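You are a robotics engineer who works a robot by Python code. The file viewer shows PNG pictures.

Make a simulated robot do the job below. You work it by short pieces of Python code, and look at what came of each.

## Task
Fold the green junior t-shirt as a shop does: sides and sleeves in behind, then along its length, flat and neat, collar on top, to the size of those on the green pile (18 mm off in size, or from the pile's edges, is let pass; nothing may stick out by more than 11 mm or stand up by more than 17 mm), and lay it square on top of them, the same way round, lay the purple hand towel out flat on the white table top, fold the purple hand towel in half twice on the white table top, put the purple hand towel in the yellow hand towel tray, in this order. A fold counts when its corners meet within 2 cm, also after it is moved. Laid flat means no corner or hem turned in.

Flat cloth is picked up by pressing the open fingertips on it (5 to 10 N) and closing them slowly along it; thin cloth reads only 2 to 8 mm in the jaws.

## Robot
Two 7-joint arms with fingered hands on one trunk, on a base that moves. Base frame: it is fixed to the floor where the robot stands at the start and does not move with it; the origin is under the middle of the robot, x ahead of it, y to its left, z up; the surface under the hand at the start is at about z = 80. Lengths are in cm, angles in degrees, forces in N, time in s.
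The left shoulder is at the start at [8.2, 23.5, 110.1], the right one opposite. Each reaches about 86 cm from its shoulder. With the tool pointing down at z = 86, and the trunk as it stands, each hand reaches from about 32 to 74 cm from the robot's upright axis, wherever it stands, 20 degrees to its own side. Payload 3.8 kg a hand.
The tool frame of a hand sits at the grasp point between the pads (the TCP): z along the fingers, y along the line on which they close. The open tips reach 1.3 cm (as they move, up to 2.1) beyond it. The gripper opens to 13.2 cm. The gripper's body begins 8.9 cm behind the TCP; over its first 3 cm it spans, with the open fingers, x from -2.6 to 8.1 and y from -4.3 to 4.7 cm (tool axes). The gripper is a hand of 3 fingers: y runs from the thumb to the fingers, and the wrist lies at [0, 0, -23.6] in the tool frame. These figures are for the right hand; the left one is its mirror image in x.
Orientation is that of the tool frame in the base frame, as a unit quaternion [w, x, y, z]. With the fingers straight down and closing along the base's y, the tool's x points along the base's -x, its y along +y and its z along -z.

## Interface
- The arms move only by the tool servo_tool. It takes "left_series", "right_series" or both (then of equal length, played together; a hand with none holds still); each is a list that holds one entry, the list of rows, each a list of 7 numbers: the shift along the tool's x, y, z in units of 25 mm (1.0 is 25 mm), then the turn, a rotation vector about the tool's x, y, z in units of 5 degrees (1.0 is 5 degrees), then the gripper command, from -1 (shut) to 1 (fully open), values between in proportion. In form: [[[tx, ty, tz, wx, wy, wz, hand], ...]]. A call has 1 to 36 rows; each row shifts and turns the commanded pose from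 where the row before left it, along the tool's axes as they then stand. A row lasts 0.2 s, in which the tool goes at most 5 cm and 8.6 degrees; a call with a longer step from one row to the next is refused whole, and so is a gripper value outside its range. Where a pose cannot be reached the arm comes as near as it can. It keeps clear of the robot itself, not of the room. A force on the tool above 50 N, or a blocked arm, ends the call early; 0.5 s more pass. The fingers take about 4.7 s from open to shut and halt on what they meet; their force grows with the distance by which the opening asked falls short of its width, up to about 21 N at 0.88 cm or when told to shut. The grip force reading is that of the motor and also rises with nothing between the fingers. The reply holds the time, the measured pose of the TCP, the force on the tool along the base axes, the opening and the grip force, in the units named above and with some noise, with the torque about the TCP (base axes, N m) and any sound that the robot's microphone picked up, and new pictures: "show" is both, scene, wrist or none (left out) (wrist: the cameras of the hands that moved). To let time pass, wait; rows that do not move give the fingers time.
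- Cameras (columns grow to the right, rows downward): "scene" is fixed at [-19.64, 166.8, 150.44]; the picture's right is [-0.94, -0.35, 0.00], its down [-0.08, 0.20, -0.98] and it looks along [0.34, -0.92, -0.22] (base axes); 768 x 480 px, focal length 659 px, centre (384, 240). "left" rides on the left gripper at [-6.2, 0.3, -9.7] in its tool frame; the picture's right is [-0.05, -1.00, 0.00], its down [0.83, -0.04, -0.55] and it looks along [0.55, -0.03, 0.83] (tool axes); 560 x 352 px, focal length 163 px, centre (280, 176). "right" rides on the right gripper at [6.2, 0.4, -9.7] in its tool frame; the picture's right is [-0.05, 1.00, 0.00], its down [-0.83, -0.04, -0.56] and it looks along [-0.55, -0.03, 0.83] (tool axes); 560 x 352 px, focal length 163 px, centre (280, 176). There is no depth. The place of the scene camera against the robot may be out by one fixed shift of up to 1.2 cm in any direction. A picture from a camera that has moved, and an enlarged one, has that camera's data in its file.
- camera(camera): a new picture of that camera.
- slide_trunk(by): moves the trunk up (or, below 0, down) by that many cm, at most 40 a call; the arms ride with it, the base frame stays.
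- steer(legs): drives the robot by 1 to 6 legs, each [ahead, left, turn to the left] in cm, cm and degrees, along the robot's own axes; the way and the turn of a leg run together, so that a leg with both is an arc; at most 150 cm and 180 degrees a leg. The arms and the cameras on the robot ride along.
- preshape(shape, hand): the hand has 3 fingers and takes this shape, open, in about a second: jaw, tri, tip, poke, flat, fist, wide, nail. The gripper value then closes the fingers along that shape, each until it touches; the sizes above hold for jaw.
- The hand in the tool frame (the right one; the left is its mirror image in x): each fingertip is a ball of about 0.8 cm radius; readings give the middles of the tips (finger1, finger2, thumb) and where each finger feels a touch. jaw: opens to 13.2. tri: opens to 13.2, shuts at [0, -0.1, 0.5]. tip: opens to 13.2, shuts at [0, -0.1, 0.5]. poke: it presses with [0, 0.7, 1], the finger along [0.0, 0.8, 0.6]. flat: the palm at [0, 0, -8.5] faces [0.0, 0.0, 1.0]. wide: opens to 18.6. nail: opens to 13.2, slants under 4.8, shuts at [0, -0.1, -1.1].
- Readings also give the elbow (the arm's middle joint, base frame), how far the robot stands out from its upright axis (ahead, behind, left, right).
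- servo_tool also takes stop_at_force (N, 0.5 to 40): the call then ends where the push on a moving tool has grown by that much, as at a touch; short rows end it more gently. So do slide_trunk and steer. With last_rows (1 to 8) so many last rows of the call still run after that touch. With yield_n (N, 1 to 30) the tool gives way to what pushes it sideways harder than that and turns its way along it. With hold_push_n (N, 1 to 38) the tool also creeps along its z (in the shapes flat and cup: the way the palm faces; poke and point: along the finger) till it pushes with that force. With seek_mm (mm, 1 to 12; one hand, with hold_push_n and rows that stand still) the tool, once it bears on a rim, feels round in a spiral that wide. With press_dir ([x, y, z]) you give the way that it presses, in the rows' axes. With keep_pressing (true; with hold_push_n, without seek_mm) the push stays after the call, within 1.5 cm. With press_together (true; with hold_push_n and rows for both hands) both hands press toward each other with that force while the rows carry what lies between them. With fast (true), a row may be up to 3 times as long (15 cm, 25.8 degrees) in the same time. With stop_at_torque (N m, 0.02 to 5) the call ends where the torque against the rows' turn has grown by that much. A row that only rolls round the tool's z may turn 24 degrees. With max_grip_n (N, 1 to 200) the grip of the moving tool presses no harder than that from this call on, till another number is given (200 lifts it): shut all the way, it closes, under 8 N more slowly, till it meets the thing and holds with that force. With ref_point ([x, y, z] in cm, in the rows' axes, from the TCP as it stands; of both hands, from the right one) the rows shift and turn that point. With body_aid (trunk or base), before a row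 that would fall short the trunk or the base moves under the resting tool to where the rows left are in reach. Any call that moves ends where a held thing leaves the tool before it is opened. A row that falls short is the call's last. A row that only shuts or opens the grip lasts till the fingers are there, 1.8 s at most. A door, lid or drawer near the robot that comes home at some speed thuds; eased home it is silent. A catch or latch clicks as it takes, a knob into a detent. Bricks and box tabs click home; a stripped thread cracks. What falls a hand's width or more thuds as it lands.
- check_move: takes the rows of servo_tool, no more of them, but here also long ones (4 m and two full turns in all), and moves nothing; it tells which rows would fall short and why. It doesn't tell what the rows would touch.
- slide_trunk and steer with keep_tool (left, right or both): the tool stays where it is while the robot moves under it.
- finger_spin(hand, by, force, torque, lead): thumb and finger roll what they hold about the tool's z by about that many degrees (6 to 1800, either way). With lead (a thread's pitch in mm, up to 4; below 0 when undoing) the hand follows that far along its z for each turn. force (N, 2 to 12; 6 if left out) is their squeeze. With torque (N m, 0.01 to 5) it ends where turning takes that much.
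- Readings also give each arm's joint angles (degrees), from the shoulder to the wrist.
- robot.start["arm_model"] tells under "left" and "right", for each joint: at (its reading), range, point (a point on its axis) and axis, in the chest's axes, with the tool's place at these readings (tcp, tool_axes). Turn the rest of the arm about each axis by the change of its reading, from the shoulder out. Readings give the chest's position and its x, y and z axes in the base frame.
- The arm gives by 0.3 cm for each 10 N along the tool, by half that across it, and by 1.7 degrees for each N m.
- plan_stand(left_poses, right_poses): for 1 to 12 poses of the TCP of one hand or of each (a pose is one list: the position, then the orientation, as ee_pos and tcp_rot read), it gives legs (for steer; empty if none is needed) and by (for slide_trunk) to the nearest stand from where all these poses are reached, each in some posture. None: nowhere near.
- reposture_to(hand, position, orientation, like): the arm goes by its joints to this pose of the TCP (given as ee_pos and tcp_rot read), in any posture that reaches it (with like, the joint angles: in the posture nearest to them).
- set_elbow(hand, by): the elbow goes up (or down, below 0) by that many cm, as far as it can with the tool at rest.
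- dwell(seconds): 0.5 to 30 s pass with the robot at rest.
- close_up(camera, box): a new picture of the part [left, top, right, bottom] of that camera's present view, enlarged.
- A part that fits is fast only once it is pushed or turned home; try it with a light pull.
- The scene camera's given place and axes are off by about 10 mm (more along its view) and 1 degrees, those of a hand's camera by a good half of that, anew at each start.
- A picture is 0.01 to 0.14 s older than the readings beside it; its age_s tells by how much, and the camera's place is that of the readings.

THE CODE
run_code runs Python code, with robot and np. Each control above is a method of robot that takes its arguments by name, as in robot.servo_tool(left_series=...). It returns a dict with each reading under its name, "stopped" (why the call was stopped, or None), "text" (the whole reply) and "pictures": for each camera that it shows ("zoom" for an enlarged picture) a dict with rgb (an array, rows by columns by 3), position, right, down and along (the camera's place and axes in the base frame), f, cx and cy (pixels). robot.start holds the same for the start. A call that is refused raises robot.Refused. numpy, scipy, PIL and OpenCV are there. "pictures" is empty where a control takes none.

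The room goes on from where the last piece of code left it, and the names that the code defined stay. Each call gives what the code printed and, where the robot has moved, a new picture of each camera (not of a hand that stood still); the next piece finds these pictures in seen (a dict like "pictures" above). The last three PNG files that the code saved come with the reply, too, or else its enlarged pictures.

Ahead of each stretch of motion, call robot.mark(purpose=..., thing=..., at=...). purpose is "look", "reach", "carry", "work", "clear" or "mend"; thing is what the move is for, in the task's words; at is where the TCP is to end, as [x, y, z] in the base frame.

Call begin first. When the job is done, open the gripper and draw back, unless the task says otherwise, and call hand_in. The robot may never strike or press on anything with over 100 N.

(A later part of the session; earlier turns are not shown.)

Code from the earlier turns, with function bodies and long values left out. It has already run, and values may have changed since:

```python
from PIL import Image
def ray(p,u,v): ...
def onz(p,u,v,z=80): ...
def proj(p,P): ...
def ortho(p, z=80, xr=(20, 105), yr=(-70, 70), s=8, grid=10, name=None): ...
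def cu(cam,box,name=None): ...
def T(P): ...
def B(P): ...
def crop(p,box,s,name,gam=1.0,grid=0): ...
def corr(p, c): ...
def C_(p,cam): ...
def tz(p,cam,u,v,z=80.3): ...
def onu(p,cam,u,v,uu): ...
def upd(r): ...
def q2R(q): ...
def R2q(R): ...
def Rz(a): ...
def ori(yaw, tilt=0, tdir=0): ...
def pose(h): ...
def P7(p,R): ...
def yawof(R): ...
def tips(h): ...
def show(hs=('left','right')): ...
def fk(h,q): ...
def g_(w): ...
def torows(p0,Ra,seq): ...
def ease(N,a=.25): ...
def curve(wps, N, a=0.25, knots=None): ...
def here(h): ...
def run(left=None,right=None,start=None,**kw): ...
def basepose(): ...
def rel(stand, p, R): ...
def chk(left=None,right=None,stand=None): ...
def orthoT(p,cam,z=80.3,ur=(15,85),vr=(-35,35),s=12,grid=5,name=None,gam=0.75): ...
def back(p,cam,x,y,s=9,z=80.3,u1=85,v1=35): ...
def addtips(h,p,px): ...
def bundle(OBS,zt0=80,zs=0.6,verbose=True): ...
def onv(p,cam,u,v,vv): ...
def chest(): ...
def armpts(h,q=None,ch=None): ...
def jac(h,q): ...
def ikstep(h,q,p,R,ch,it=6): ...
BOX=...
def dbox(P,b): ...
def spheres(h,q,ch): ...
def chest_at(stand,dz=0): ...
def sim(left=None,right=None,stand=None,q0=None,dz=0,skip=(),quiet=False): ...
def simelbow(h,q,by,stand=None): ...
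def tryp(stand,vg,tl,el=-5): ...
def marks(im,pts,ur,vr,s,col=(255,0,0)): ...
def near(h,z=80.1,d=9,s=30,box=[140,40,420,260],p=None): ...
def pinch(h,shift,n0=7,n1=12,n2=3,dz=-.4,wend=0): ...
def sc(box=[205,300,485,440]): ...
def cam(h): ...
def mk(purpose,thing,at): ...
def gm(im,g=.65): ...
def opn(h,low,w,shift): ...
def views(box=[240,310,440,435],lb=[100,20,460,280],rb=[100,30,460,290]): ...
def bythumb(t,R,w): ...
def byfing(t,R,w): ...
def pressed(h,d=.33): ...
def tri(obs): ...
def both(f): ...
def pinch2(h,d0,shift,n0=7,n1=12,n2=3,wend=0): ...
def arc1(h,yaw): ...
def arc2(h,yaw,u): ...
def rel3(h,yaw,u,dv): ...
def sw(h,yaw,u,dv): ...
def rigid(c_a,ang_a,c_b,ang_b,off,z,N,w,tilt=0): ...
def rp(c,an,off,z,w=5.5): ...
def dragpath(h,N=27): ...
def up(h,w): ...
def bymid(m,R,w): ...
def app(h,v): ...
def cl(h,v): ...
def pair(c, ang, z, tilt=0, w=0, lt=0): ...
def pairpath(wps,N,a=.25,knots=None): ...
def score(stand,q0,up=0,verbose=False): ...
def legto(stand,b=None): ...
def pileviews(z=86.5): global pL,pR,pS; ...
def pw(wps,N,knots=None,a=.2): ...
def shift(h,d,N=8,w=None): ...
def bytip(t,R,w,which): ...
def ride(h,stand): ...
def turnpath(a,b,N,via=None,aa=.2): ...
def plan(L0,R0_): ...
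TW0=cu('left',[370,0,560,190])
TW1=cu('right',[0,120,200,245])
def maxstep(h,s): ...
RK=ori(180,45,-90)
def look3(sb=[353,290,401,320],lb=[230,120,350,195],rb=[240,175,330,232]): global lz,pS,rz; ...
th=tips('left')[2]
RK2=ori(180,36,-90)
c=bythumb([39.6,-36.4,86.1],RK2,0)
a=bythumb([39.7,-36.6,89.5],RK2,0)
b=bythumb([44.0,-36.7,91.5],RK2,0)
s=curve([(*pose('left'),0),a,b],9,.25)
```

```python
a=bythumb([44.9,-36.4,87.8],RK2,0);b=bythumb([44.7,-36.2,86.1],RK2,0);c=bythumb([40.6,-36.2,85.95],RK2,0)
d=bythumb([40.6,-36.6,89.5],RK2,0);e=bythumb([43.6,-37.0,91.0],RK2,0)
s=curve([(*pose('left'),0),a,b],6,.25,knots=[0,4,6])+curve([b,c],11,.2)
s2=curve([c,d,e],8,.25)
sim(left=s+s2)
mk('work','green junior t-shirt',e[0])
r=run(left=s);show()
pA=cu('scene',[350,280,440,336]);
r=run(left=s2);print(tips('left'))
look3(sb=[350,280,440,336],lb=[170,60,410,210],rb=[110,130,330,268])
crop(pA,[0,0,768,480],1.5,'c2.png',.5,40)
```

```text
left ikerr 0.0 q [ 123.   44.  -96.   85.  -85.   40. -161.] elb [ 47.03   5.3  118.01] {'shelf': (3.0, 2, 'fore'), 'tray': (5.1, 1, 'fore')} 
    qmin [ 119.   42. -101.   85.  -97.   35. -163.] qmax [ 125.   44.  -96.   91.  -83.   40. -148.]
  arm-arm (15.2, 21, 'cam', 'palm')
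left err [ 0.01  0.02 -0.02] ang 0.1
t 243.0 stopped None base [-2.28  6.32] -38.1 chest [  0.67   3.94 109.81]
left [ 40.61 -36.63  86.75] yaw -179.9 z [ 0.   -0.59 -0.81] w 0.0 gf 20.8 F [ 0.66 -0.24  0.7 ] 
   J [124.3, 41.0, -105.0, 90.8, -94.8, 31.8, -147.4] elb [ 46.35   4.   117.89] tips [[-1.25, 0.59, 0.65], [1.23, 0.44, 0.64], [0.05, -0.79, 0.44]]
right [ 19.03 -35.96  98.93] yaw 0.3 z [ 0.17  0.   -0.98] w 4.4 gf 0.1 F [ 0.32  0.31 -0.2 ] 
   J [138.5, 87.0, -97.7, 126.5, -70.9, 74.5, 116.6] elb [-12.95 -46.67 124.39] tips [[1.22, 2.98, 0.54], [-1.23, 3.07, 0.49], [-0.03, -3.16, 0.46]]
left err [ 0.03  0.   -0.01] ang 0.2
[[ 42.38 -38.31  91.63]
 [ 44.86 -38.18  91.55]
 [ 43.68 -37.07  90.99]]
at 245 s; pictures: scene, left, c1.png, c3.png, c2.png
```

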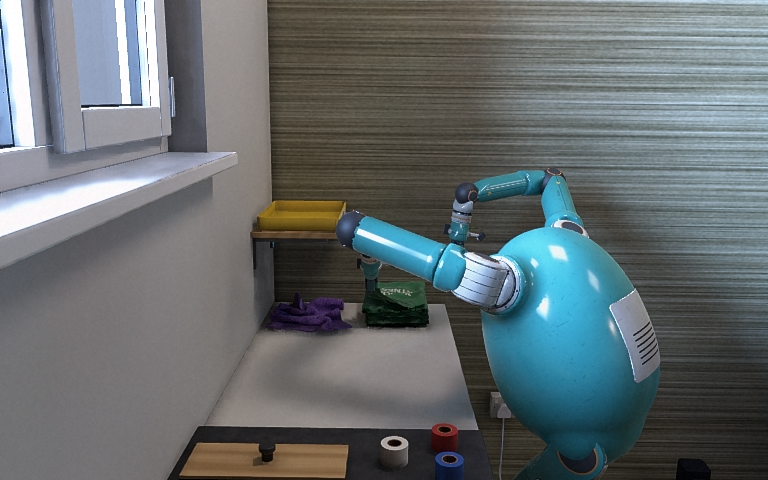

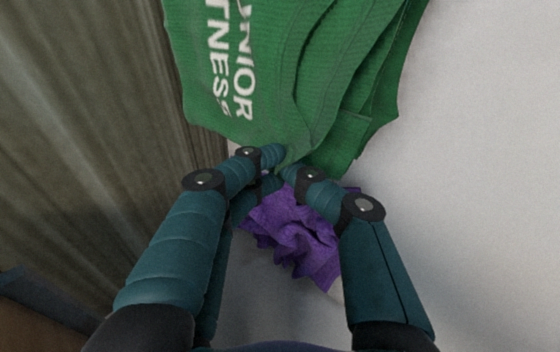

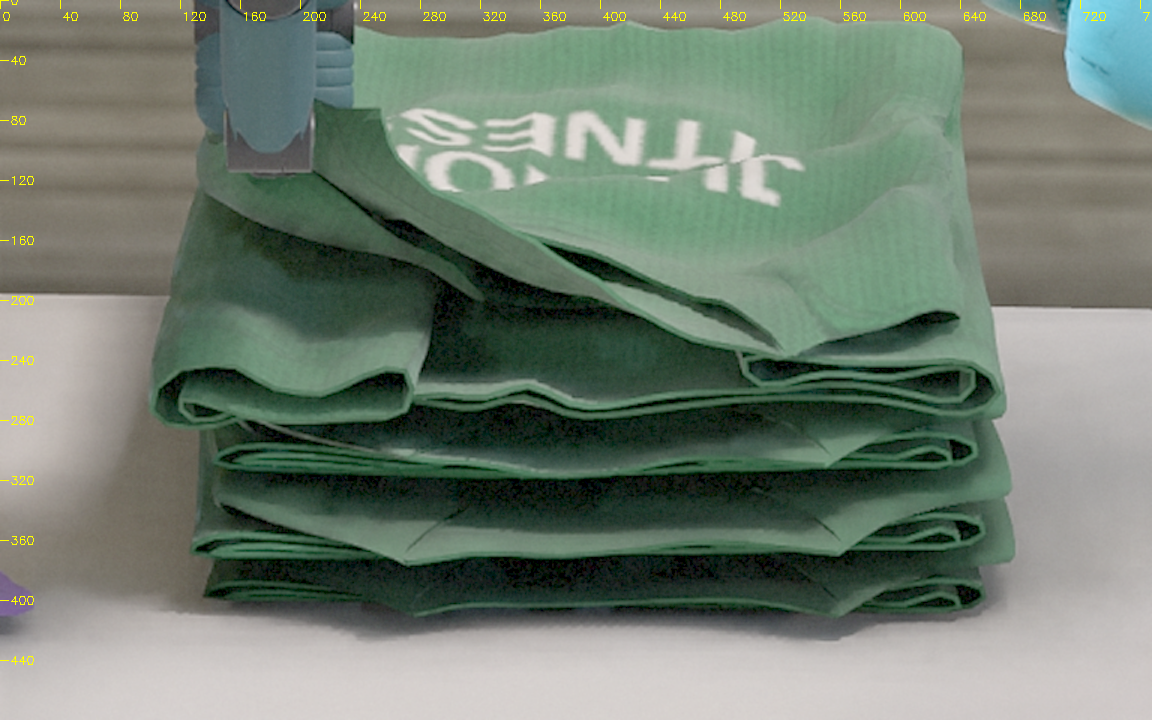

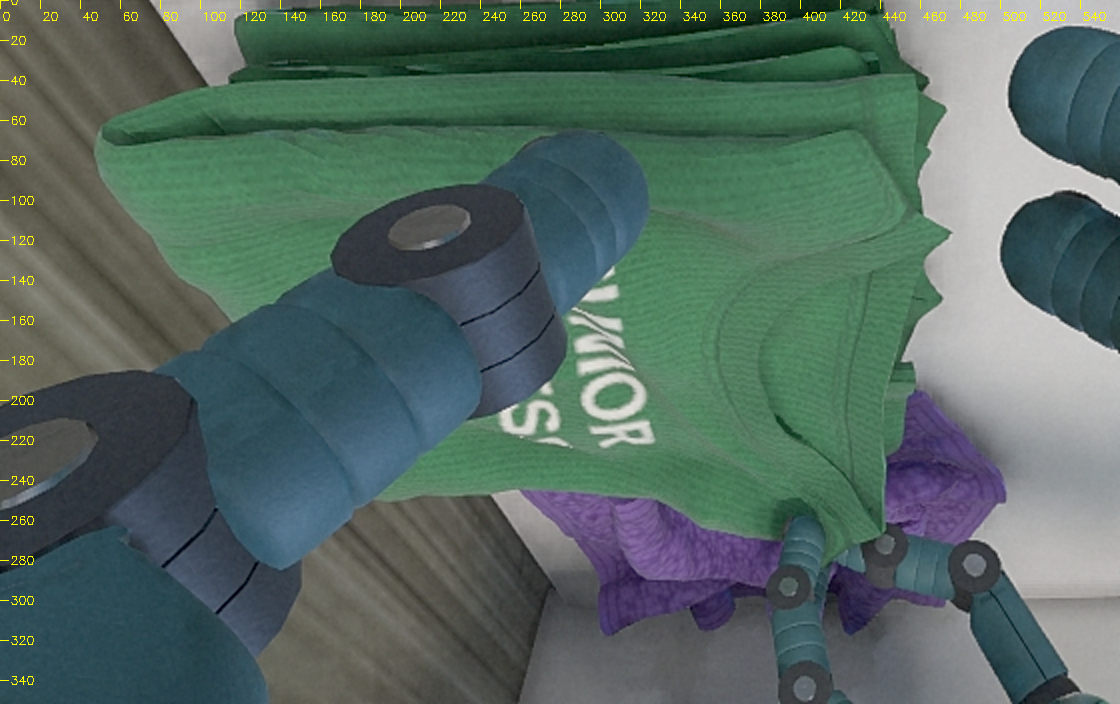

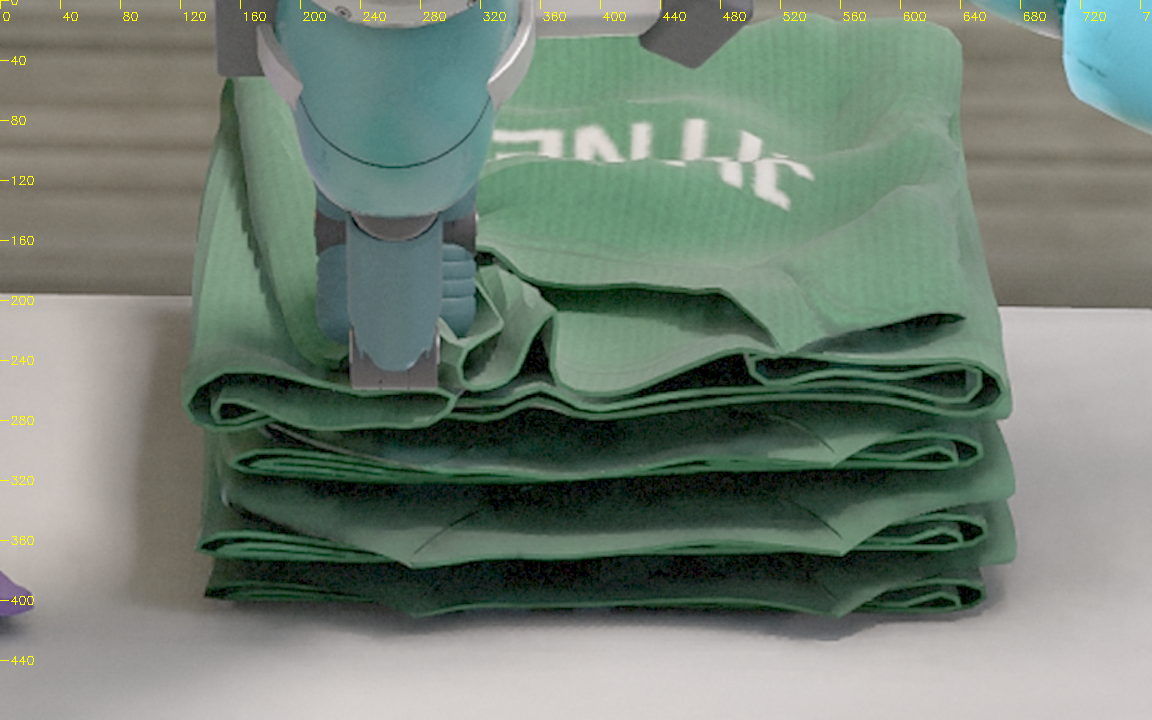

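```python
RK3=ori(180,46,-90)
a=bythumb([44.3,-37.2,89.0],ori(180,42,-90),0);b=bythumb([44.6,-37.3,87.3],RK3,0)
s=curve([(*pose('left'),0),a,b],7,.25)
c=bythumb([44.6,-37.1,87.3],RK3,2.0);d=bythumb([44.6,-32.5,87.6],RK3,2.6)
s2=curve([b,c,d],11,.15,knots=[0,5,11])
sim(left=s+s2)
mk('carry','green junior t-shirt',b[0])
r=run(left=s)
pA=cu('scene',[350,280,440,336]);
mk('clear','green junior t-shirt',d[0])
r=run(left=s2);print(tips('left'))
look3(sb=[350,280,440,336],lb=[120,20,440,221],rb=[110,130,330,268])
crop(pA,[0,0,768,480],1.5,'c0.png',.5,40)
```

```text
left ikerr 0.0 q [ 120.   53. -102.   99. -108.   24. -143.] elb [ 49.23  10.54 117.29] {'shelf': (3.7, 0, 'wrist'), 'tray': (5.7, 0, 'fore')} 
    qmin [ 120.   44. -102.   85. -108.   23. -161.] qmax [ 125.   53.  -99.   99.  -84.   38. -143.]
  arm-arm (17.2, 0, 'cam', 'palm')
left err [-0.08  0.04  0.05] ang 0.3
left err [ 0.06 -0.04  0.05] ang 0.2
[[ 43.44 -35.63  90.7 ]
 [ 45.85 -35.6   90.74]
 [ 44.68 -32.51  87.53]]
at 250 s; pictures: scene, left, c2.png, c3.png, c0.png
```

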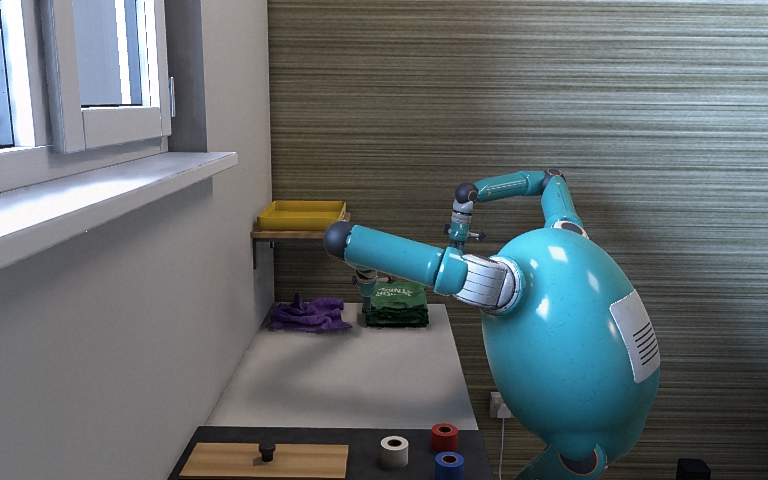

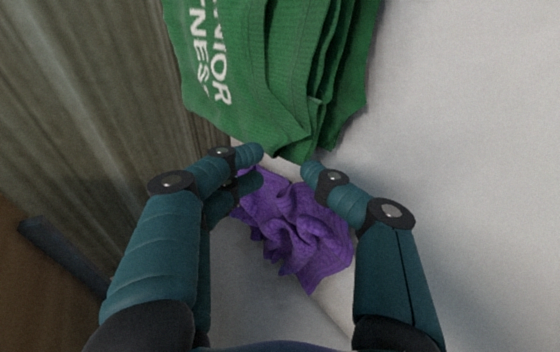

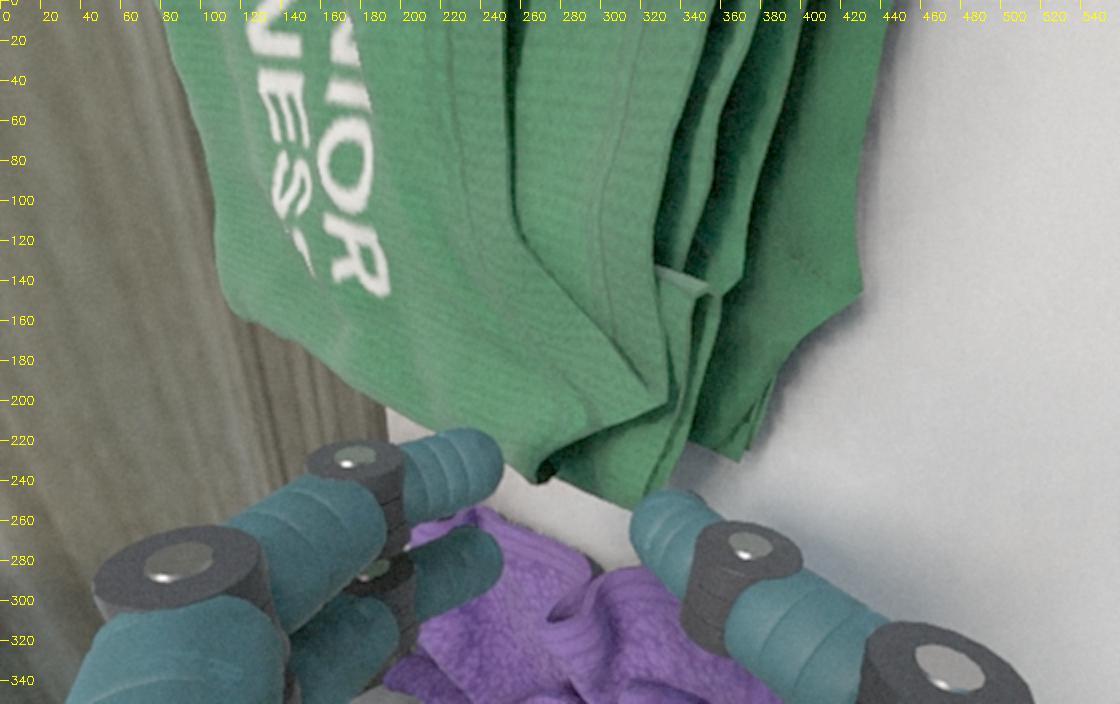

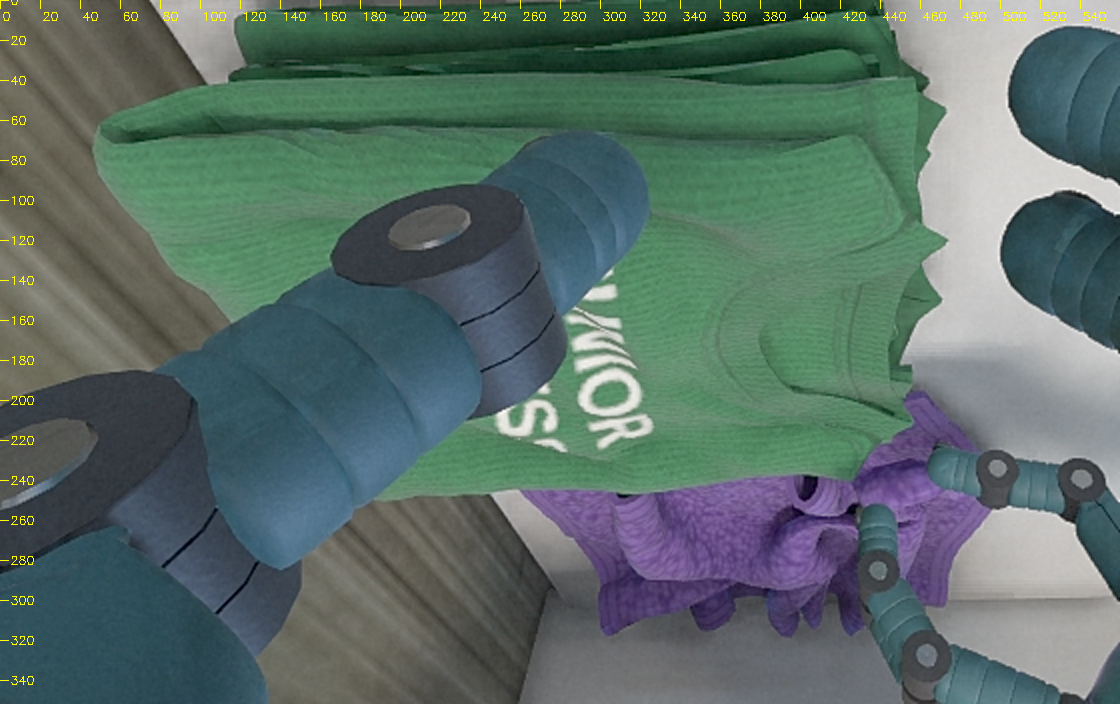

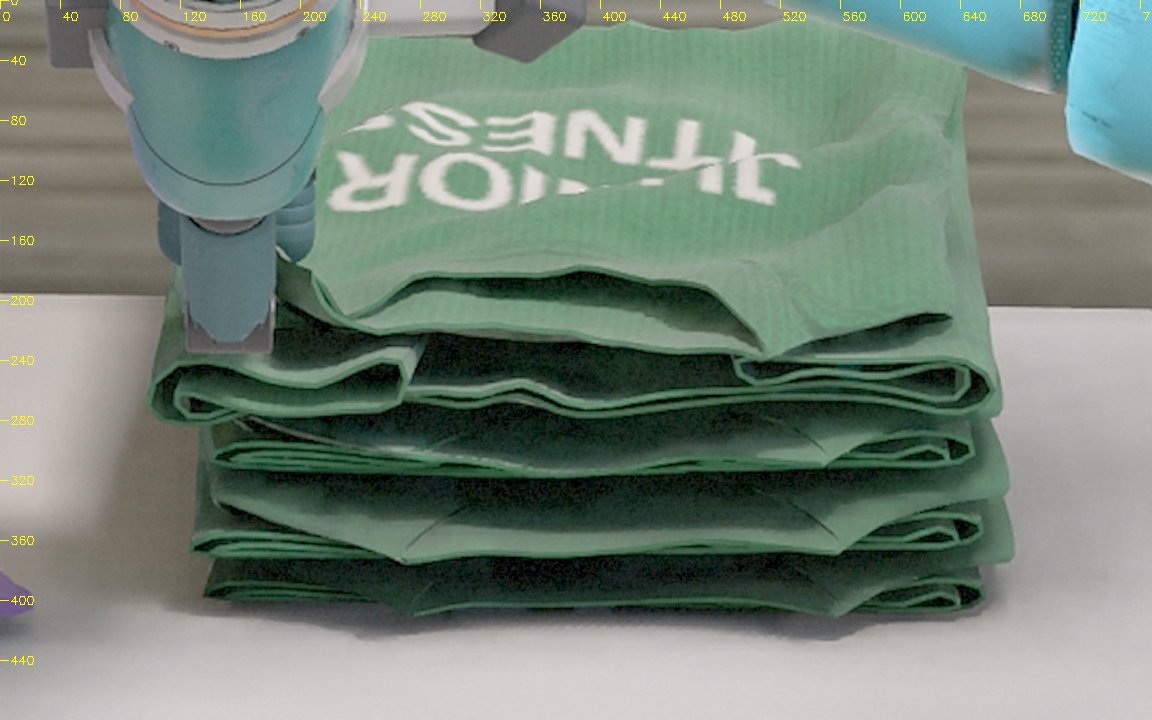

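```python
pS=cu('scene',[350,275,440,331]);crop(pS,[0,0,768,480],1.5,'c1.png',.5,40)
lt=cu('left',[210,150,390,305]);crop(lt,[0,0,560,352],2,'c2.png',.6,20)
st=cu('scene',[262,285,358,345]);crop(st,[0,0,768,480],1.5,'c3.png',.5,40)
print(T(C_(lt,'left')['position']))
```

```text
[ 38.31 -26.77  96.54]
at 250 s; pictures: c1.png, c2.png, c3.png
```

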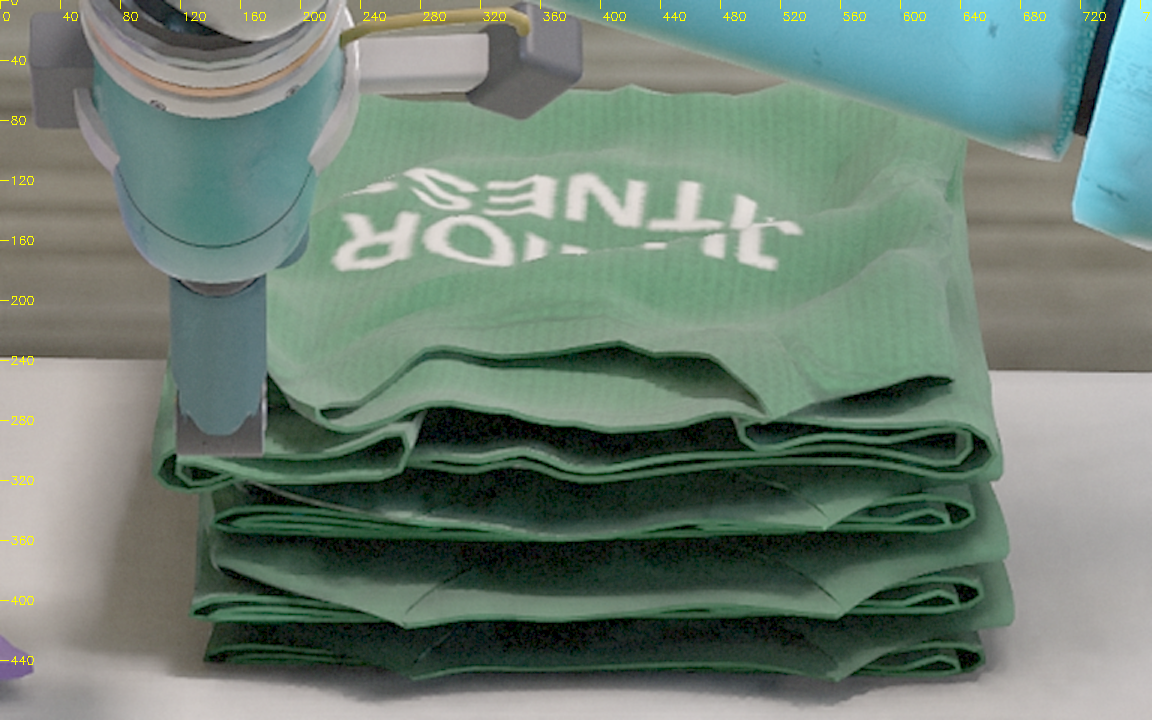

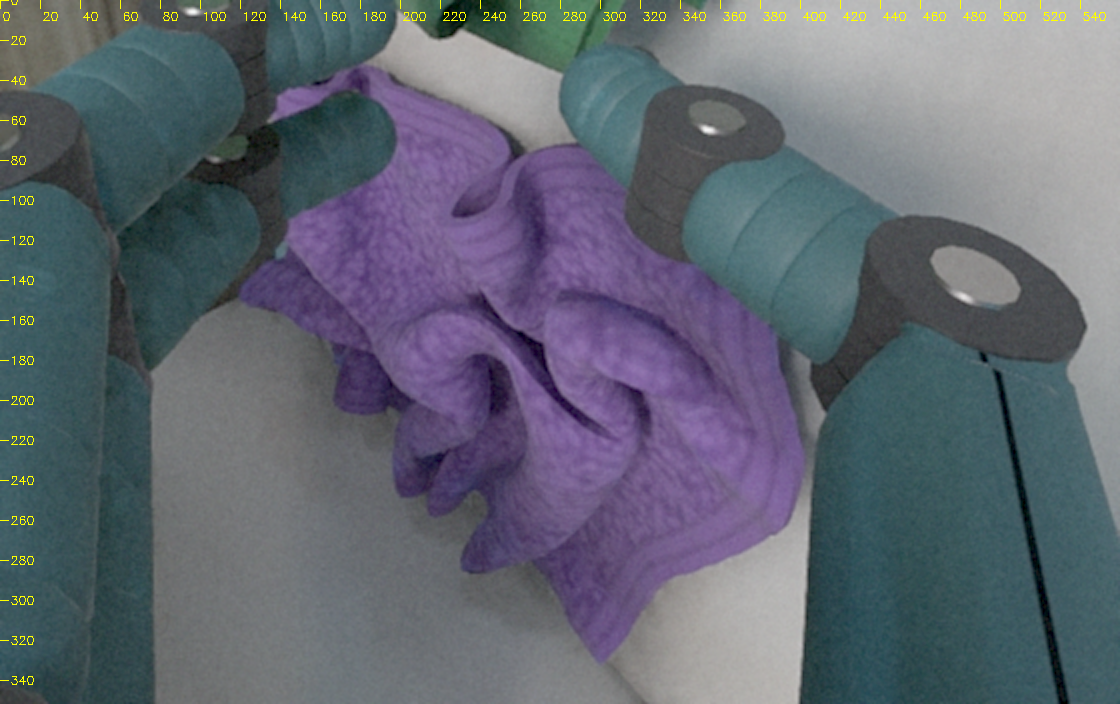

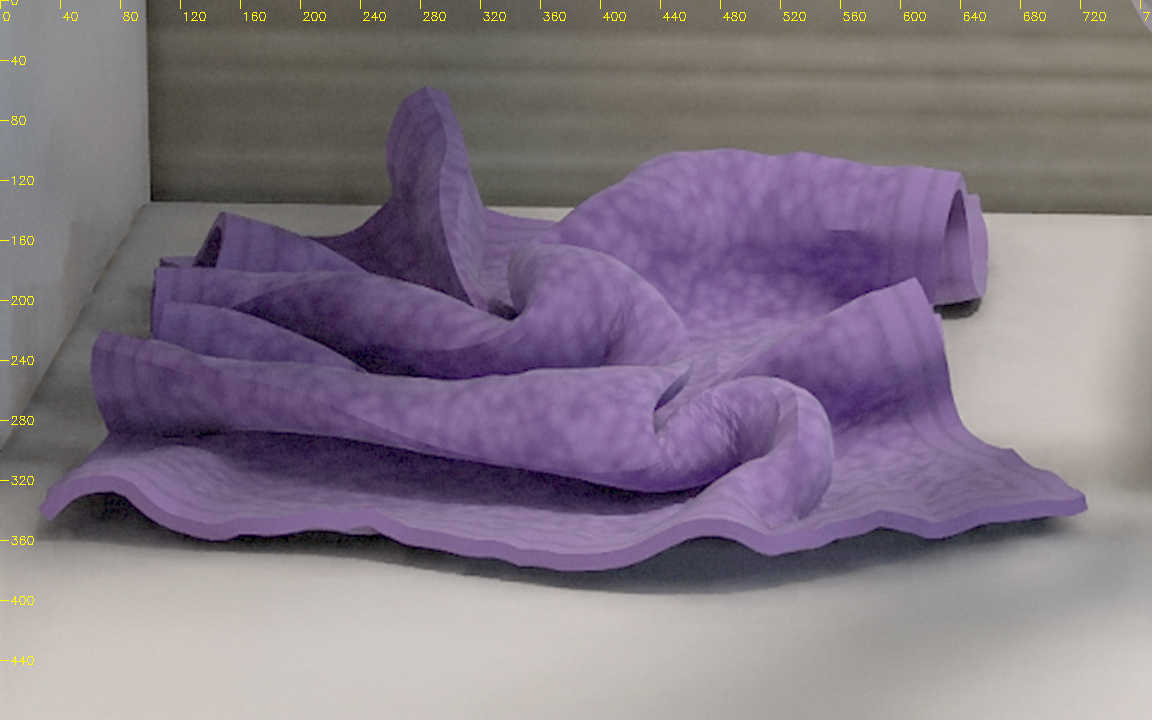

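```python
kw=dict(z=80.3,ur=(44,79),vr=(-52,-24),s=20,grid=2,gam=.55)
Image.fromarray(np.hstack([orthoT(TW0,'left',**kw),orthoT(lt,'left',**kw)])).save('c1.png')
Image.fromarray(np.hstack([orthoT(TW1,'right',**kw),orthoT(st,'scene',**kw)])).save('c2.png')
print(tri([('left',TW0,270,277),('right',TW1,385,73),('scene',st,724,333)]))
print(tri([('left',lt,301,330),('scene',st,28,340)]))
```

```text
(array([ 49.19, -33.45,  80.27]), [0.14, 0.08, 0.07])
(array([ 75.97, -30.94,  80.96]), [0.36, 0.36])
at 250 s; pictures: c1.png, c2.png
```

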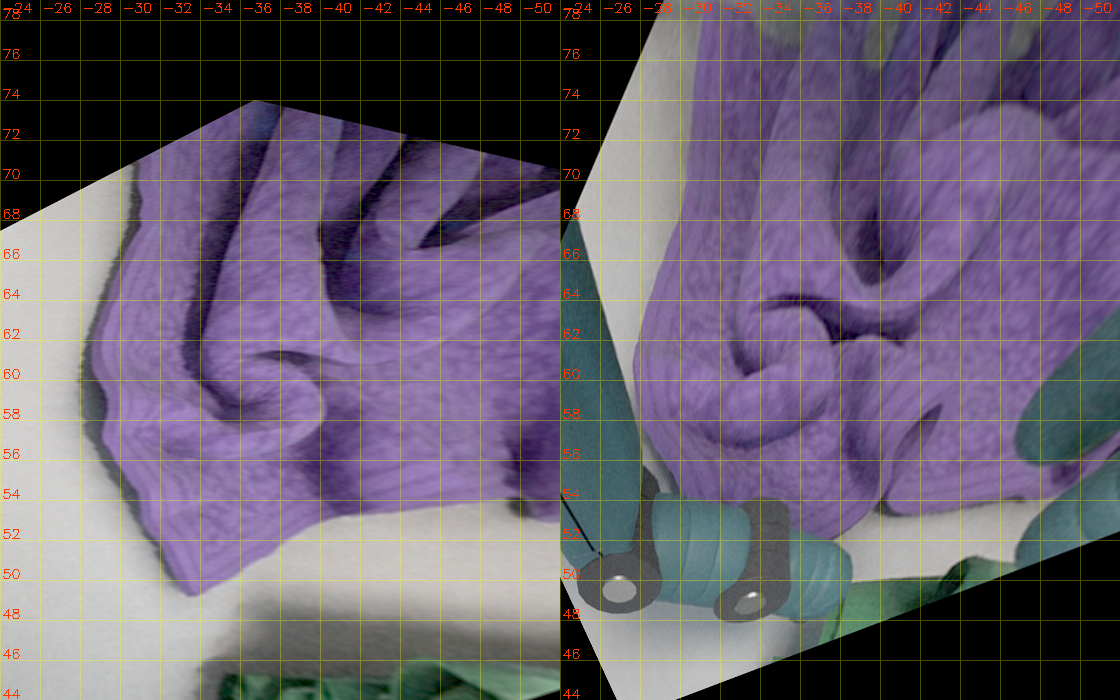

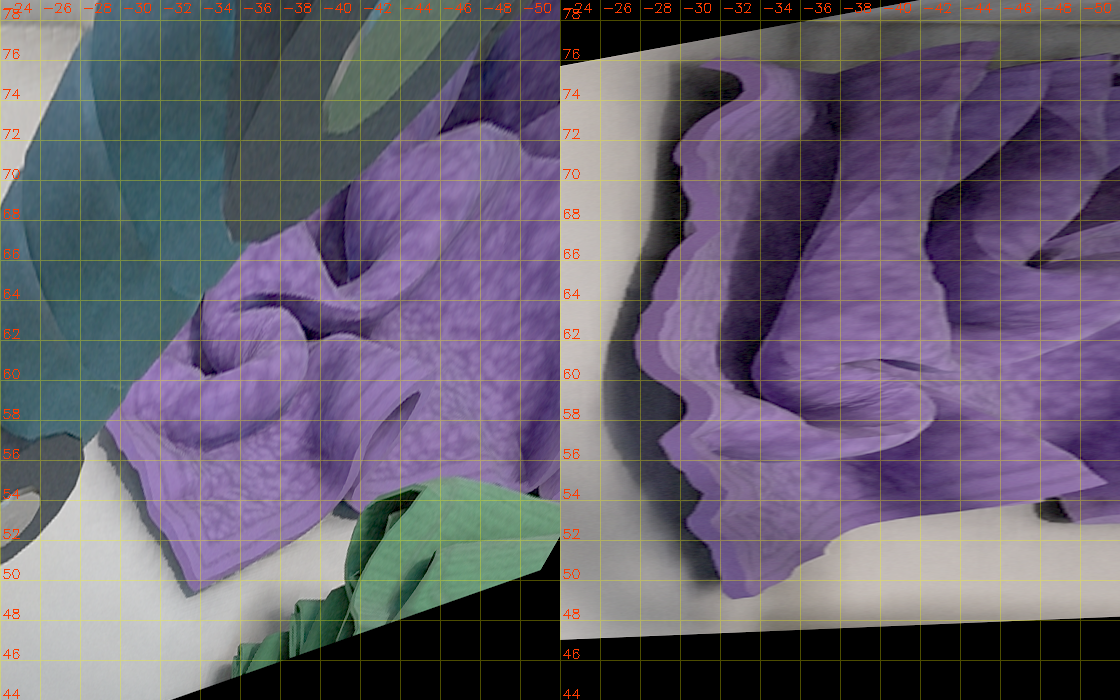

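```python
BOX['pile']=([24.5,-59,79],[46.4,-33.5,88.6])
RT1=ori(-115,22,-90)
w=3.6
hov=bythumb([50.4,-33.3,82.2],RT1,w)
for k in 'abt':print(k,hov[0]+RT1@np.array({'a':[-1.2,w/2+.8,.5],'b':[1.2,w/2+.8,.5],'t':[0,-(w/2+.85),.4]}[k]))
via=bythumb([48.5,-29.5,86.0],ori(-150,36,-90),3.2)
s=curve([here('left'),via,hov],14,.25)
print(maxstep('left',s));sim(left=s);c=chk(left=s)
sim(left=s+[(hov[0]+[1.8,-.8,-1.3],RT1,0)])
```

```text
a [ 54.65 -36.4   83.35]
b [ 55.67 -34.39  82.53]
t [ 50.4 -33.3  82.2]
(np.float64(1.4019385948705096), np.float64(6.544213941568325))
left ikerr 0.0 q [ 118.   37. -102.   61.  -67.   50. -124.] elb [ 46.39   2.61 113.42] {'shelf': (1.1, 11, 'fore'), 'bracket': (1.2, 13, 'fore'), 'tray': (3.2, 13, 'fore'), 'pile': (4.6, 13, 'palm')} 
    qmin [ 118.   37. -104.   61. -107.   24. -142.] qmax [ 122.   55. -102.   99.  -67.   50. -124.]
  arm-arm (20.8, 0, 'cam', 'palm')
every row is in reach
left fingertips at the last pose, as now bent (base frame): [[63.3, -15.5, 83.2], [63.6, -13.3, 82.4], [59.2, -14.1, 82.2]]
left ikerr 0.0 q [ 115.   34. -100.   52.  -65.   51. -130.] elb [ 45.69   1.31 111.46] {'shelf': (1.1, 11, 'fore'), 'bracket': (1.1, 14, 'fore'), 'tray': (3.2, 13, 'fore'), 'pile': (4.6, 13, 'palm')} 
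    qmin [ 115.   34. -104.   52. -107.   24. -142.] qmax [ 122.   55. -100.   99.  -65.   51. -124.]
  arm-arm (20.8, 0, 'cam', 'palm')
at 250 s; pictures: scene
```

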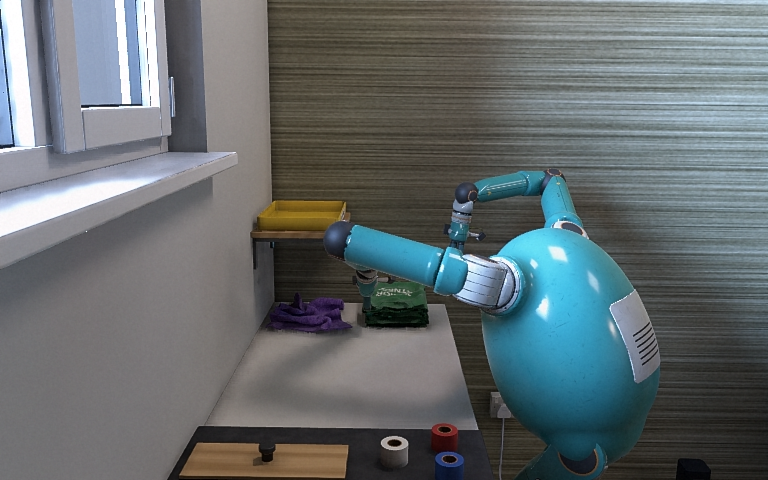

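```python
RT1=ori(-115,29,-96)
w=3.6
hov=bythumb([50.3,-33.3,82.0],RT1,w)
for k in 'abt':print(k,hov[0]+RT1@np.array({'a':[-1.2,w/2+.8,.5],'b':[1.2,w/2+.8,.5],'t':[0,-(w/2+.85),.4]}[k]))
via=bythumb([48.8,-29.8,85.2],ori(-150,42,-92),3.2)
s=curve([here('left'),via,hov],13,.25)
print(maxstep('left',s));sim(left=s);sim(left=s+[(hov[0]+[1.6,-.7,-1.2],RT1,0)])
mk('reach','purple hand towel',hov[0])
r=run(left=s);show();print(tips('left'))
pS=cu('scene',[345,275,440,334]);crop(pS,[0,0,768,480],1.5,'c1.png',.5,40)
lz=cu('left',[170,70,410,221]);crop(lz,[0,0,560,352],2,'c2.png',.6,20)
st=cu('scene',[290,270,386,330]);st=cu('scene',[280,225,440,340]);crop(st,[0,0,768,480],1.5,'c3.png',.5,40)
```

```text
a [ 54.58 -36.3   83.29]
b [ 55.57 -34.41  82.19]
t [ 50.3 -33.3  82. ]
(np.float64(1.6125596331270557), np.float64(7.042463760719682))
left ikerr 0.0 q [ 115.   42. -100.   66.  -65.   43. -127.] elb [ 47.85   5.11 112.52] {'shelf': (3.3, 12, 'fore'), 'bracket': (3.4, 12, 'fore'), 'tray': (5.5, 12, 'fore'), 'pile': (5.3, 12, 'palm')} 
    qmin [ 115.   42. -104.   66. -107.   23. -143.] qmax [ 122.   57. -100.   99.  -65.   43. -127.]
  arm-arm (20.9, 0, 'cam', 'palm')
left ikerr 0.0 q [ 112.   39.  -98.   59.  -63.   44. -132.] elb [ 47.36   4.04 110.82] {'shelf': (3.3, 12, 'fore'), 'bracket': (3.4, 12, 'fore'), 'tray': (5.5, 12, 'fore'), 'pile': (5.3, 12, 'palm')} 
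    qmin [ 112.   39. -104.   59. -107.   23. -143.] qmax [ 122.   57.  -98.   99.  -63.   44. -127.]
  arm-arm (20.9, 0, 'cam', 'palm')
left err [-0.01  0.02 -0.01] ang 0.4
t 252.6 stopped None base [-2.28  6.32] -38.1 chest [  0.67   3.94 109.71]
left [ 52.73 -34.1   82.76] yaw -113.1 z [-0.05 -0.48 -0.88] w 3.58 gf 0.2 F [ 0.25 -0.2   0.4 ] 
   J [113.9, 41.6, -98.7, 65.4, -65.7, 43.1, -127.1] elb [ 47.84   5.17 112.41] tips [[-1.19, 2.59, 0.66], [1.18, 2.64, 0.49], [0.04, -2.71, 0.41]]
right [ 19.02 -35.95  98.96] yaw 0.3 z [ 0.17  0.   -0.98] w 4.4 gf 0.1 F [-0.5   0.39  0.  ] 
   J [138.7, 87.0, -97.6, 126.5, -70.8, 74.7, 116.6] elb [-12.95 -46.69 124.3 ] tips [[1.22, 2.98, 0.54], [-1.23, 3.07, 0.49], [-0.03, -3.16, 0.46]]
[[ 54.55 -36.36  83.13]
 [ 55.59 -34.43  82.21]
 [ 50.26 -33.21  81.96]]
at 253 s; pictures: scene, left, c1.png, c2.png, c3.png
```

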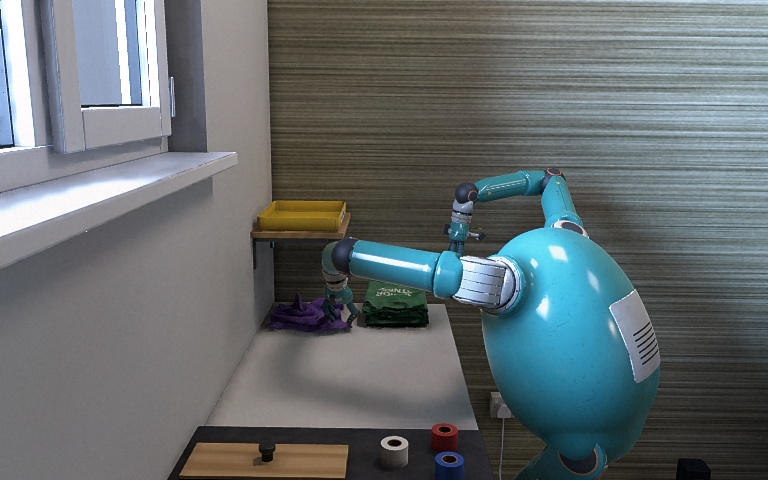

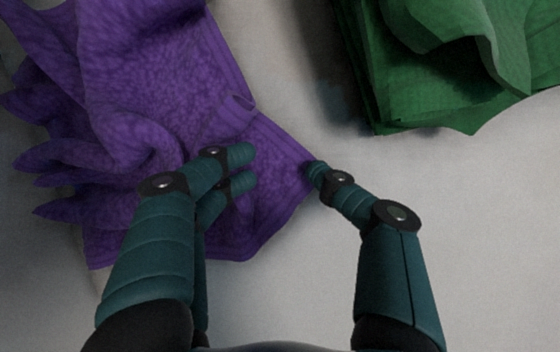

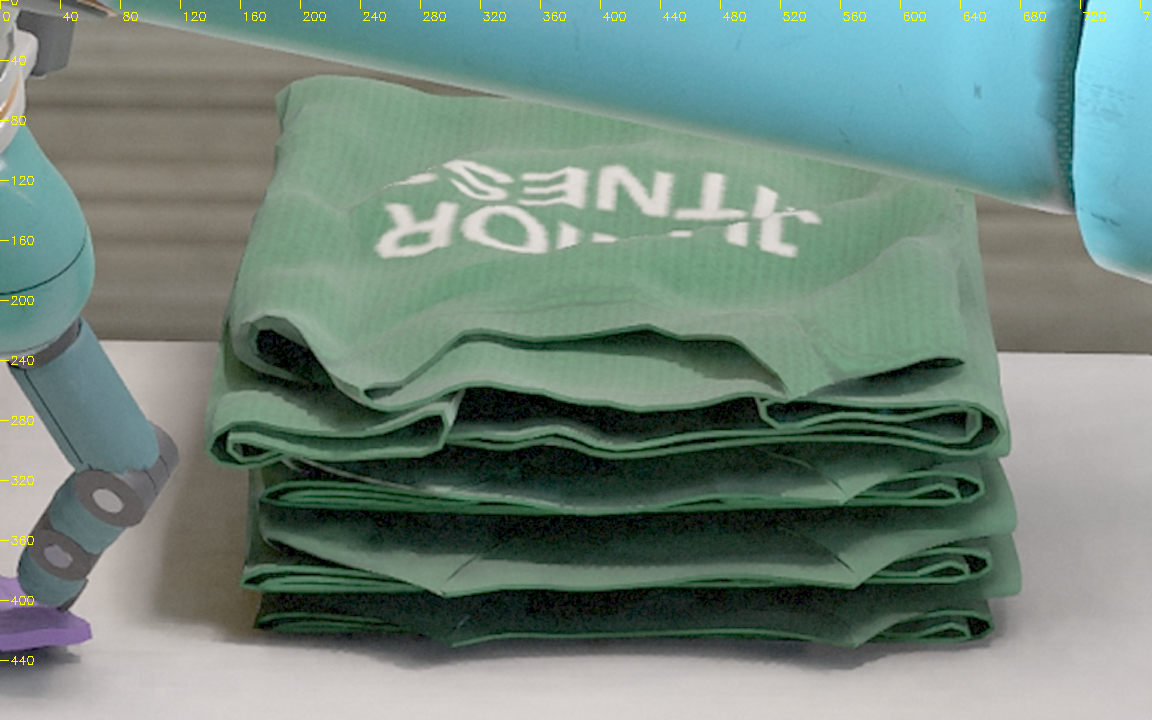

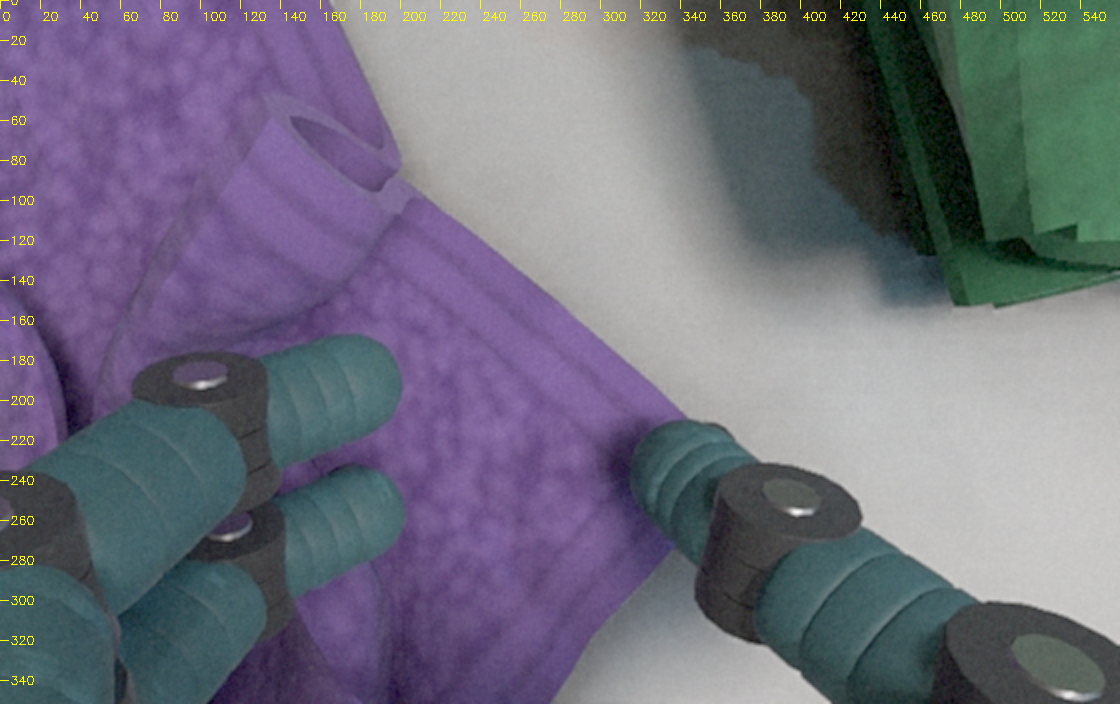

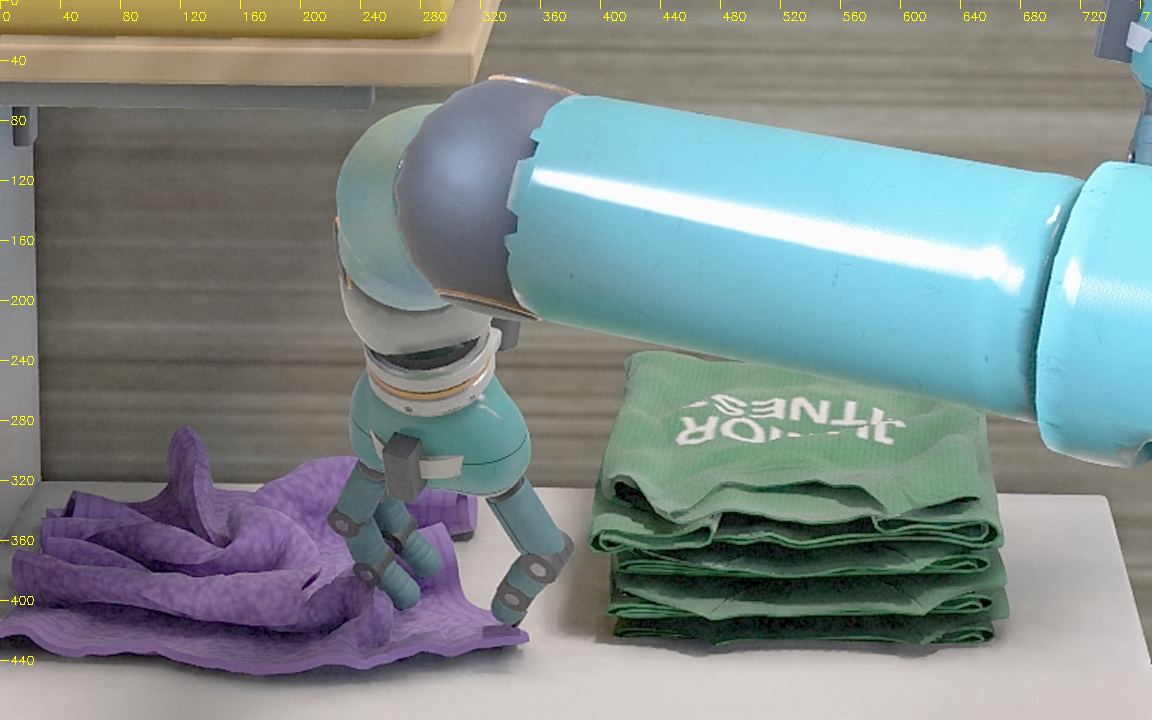

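```python
for nm,(x,y),v in [('hem far',(137,292),-34.7),('hem near',(673,295),-34.2),('collar far',(152,205),-39),('far sh top',(180,207),-37),('collar near',(642,240),-36.3),('neck far',(243,260),-34.3),('neck near',(526,265),-33.3),('near hump',(612,158),-41),('far hump',(180,178),-42),('fold far top',(210,51),-57.5),('fold far',(184,65),-58),('pile3 far',(173,333),-34.2),('pile2 far',(160,388),-34.2),('pile2 near',(680,394),-37)]:
    print(nm,onv(pS,'scene',x,y,v))
l2=cu('left',[320,0,560,151]);crop(l2,[0,0,560,352],2,'c1.png',.5,20)
r2=cu('right',[110,120,310,246]);crop(r2,[0,0,560,352],2,'c2.png',.7,20)
Image.fromarray(orthoT(r2,'right',z=87.5,ur=(20,50),vr=(-62,-28),s=24,grid=2)).save('c3.png')
```

```text
hem far [ 46.22 -34.7   85.03]
hem near [ 25.5  -34.2   85.31]
collar far [ 45.78 -39.    87.18]
far sh top [ 44.63 -37.    87.76]
collar near [ 26.61 -36.3   86.83]
neck far [ 42.12 -34.3   86.51]
neck near [ 31.24 -33.3   86.76]
near hump [ 27.58 -41.    88.69]
far hump [ 44.76 -42.    87.36]
fold far top [ 43.92 -57.5   88.17]
fold far [ 45.04 -58.    87.39]
pile3 far [ 44.8  -34.2   83.55]
pile2 far [ 45.3 -34.2  81.3]
pile2 near [ 24.93 -37.    80.28]
at 253 s; pictures: c1.png, c2.png, c3.png
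```

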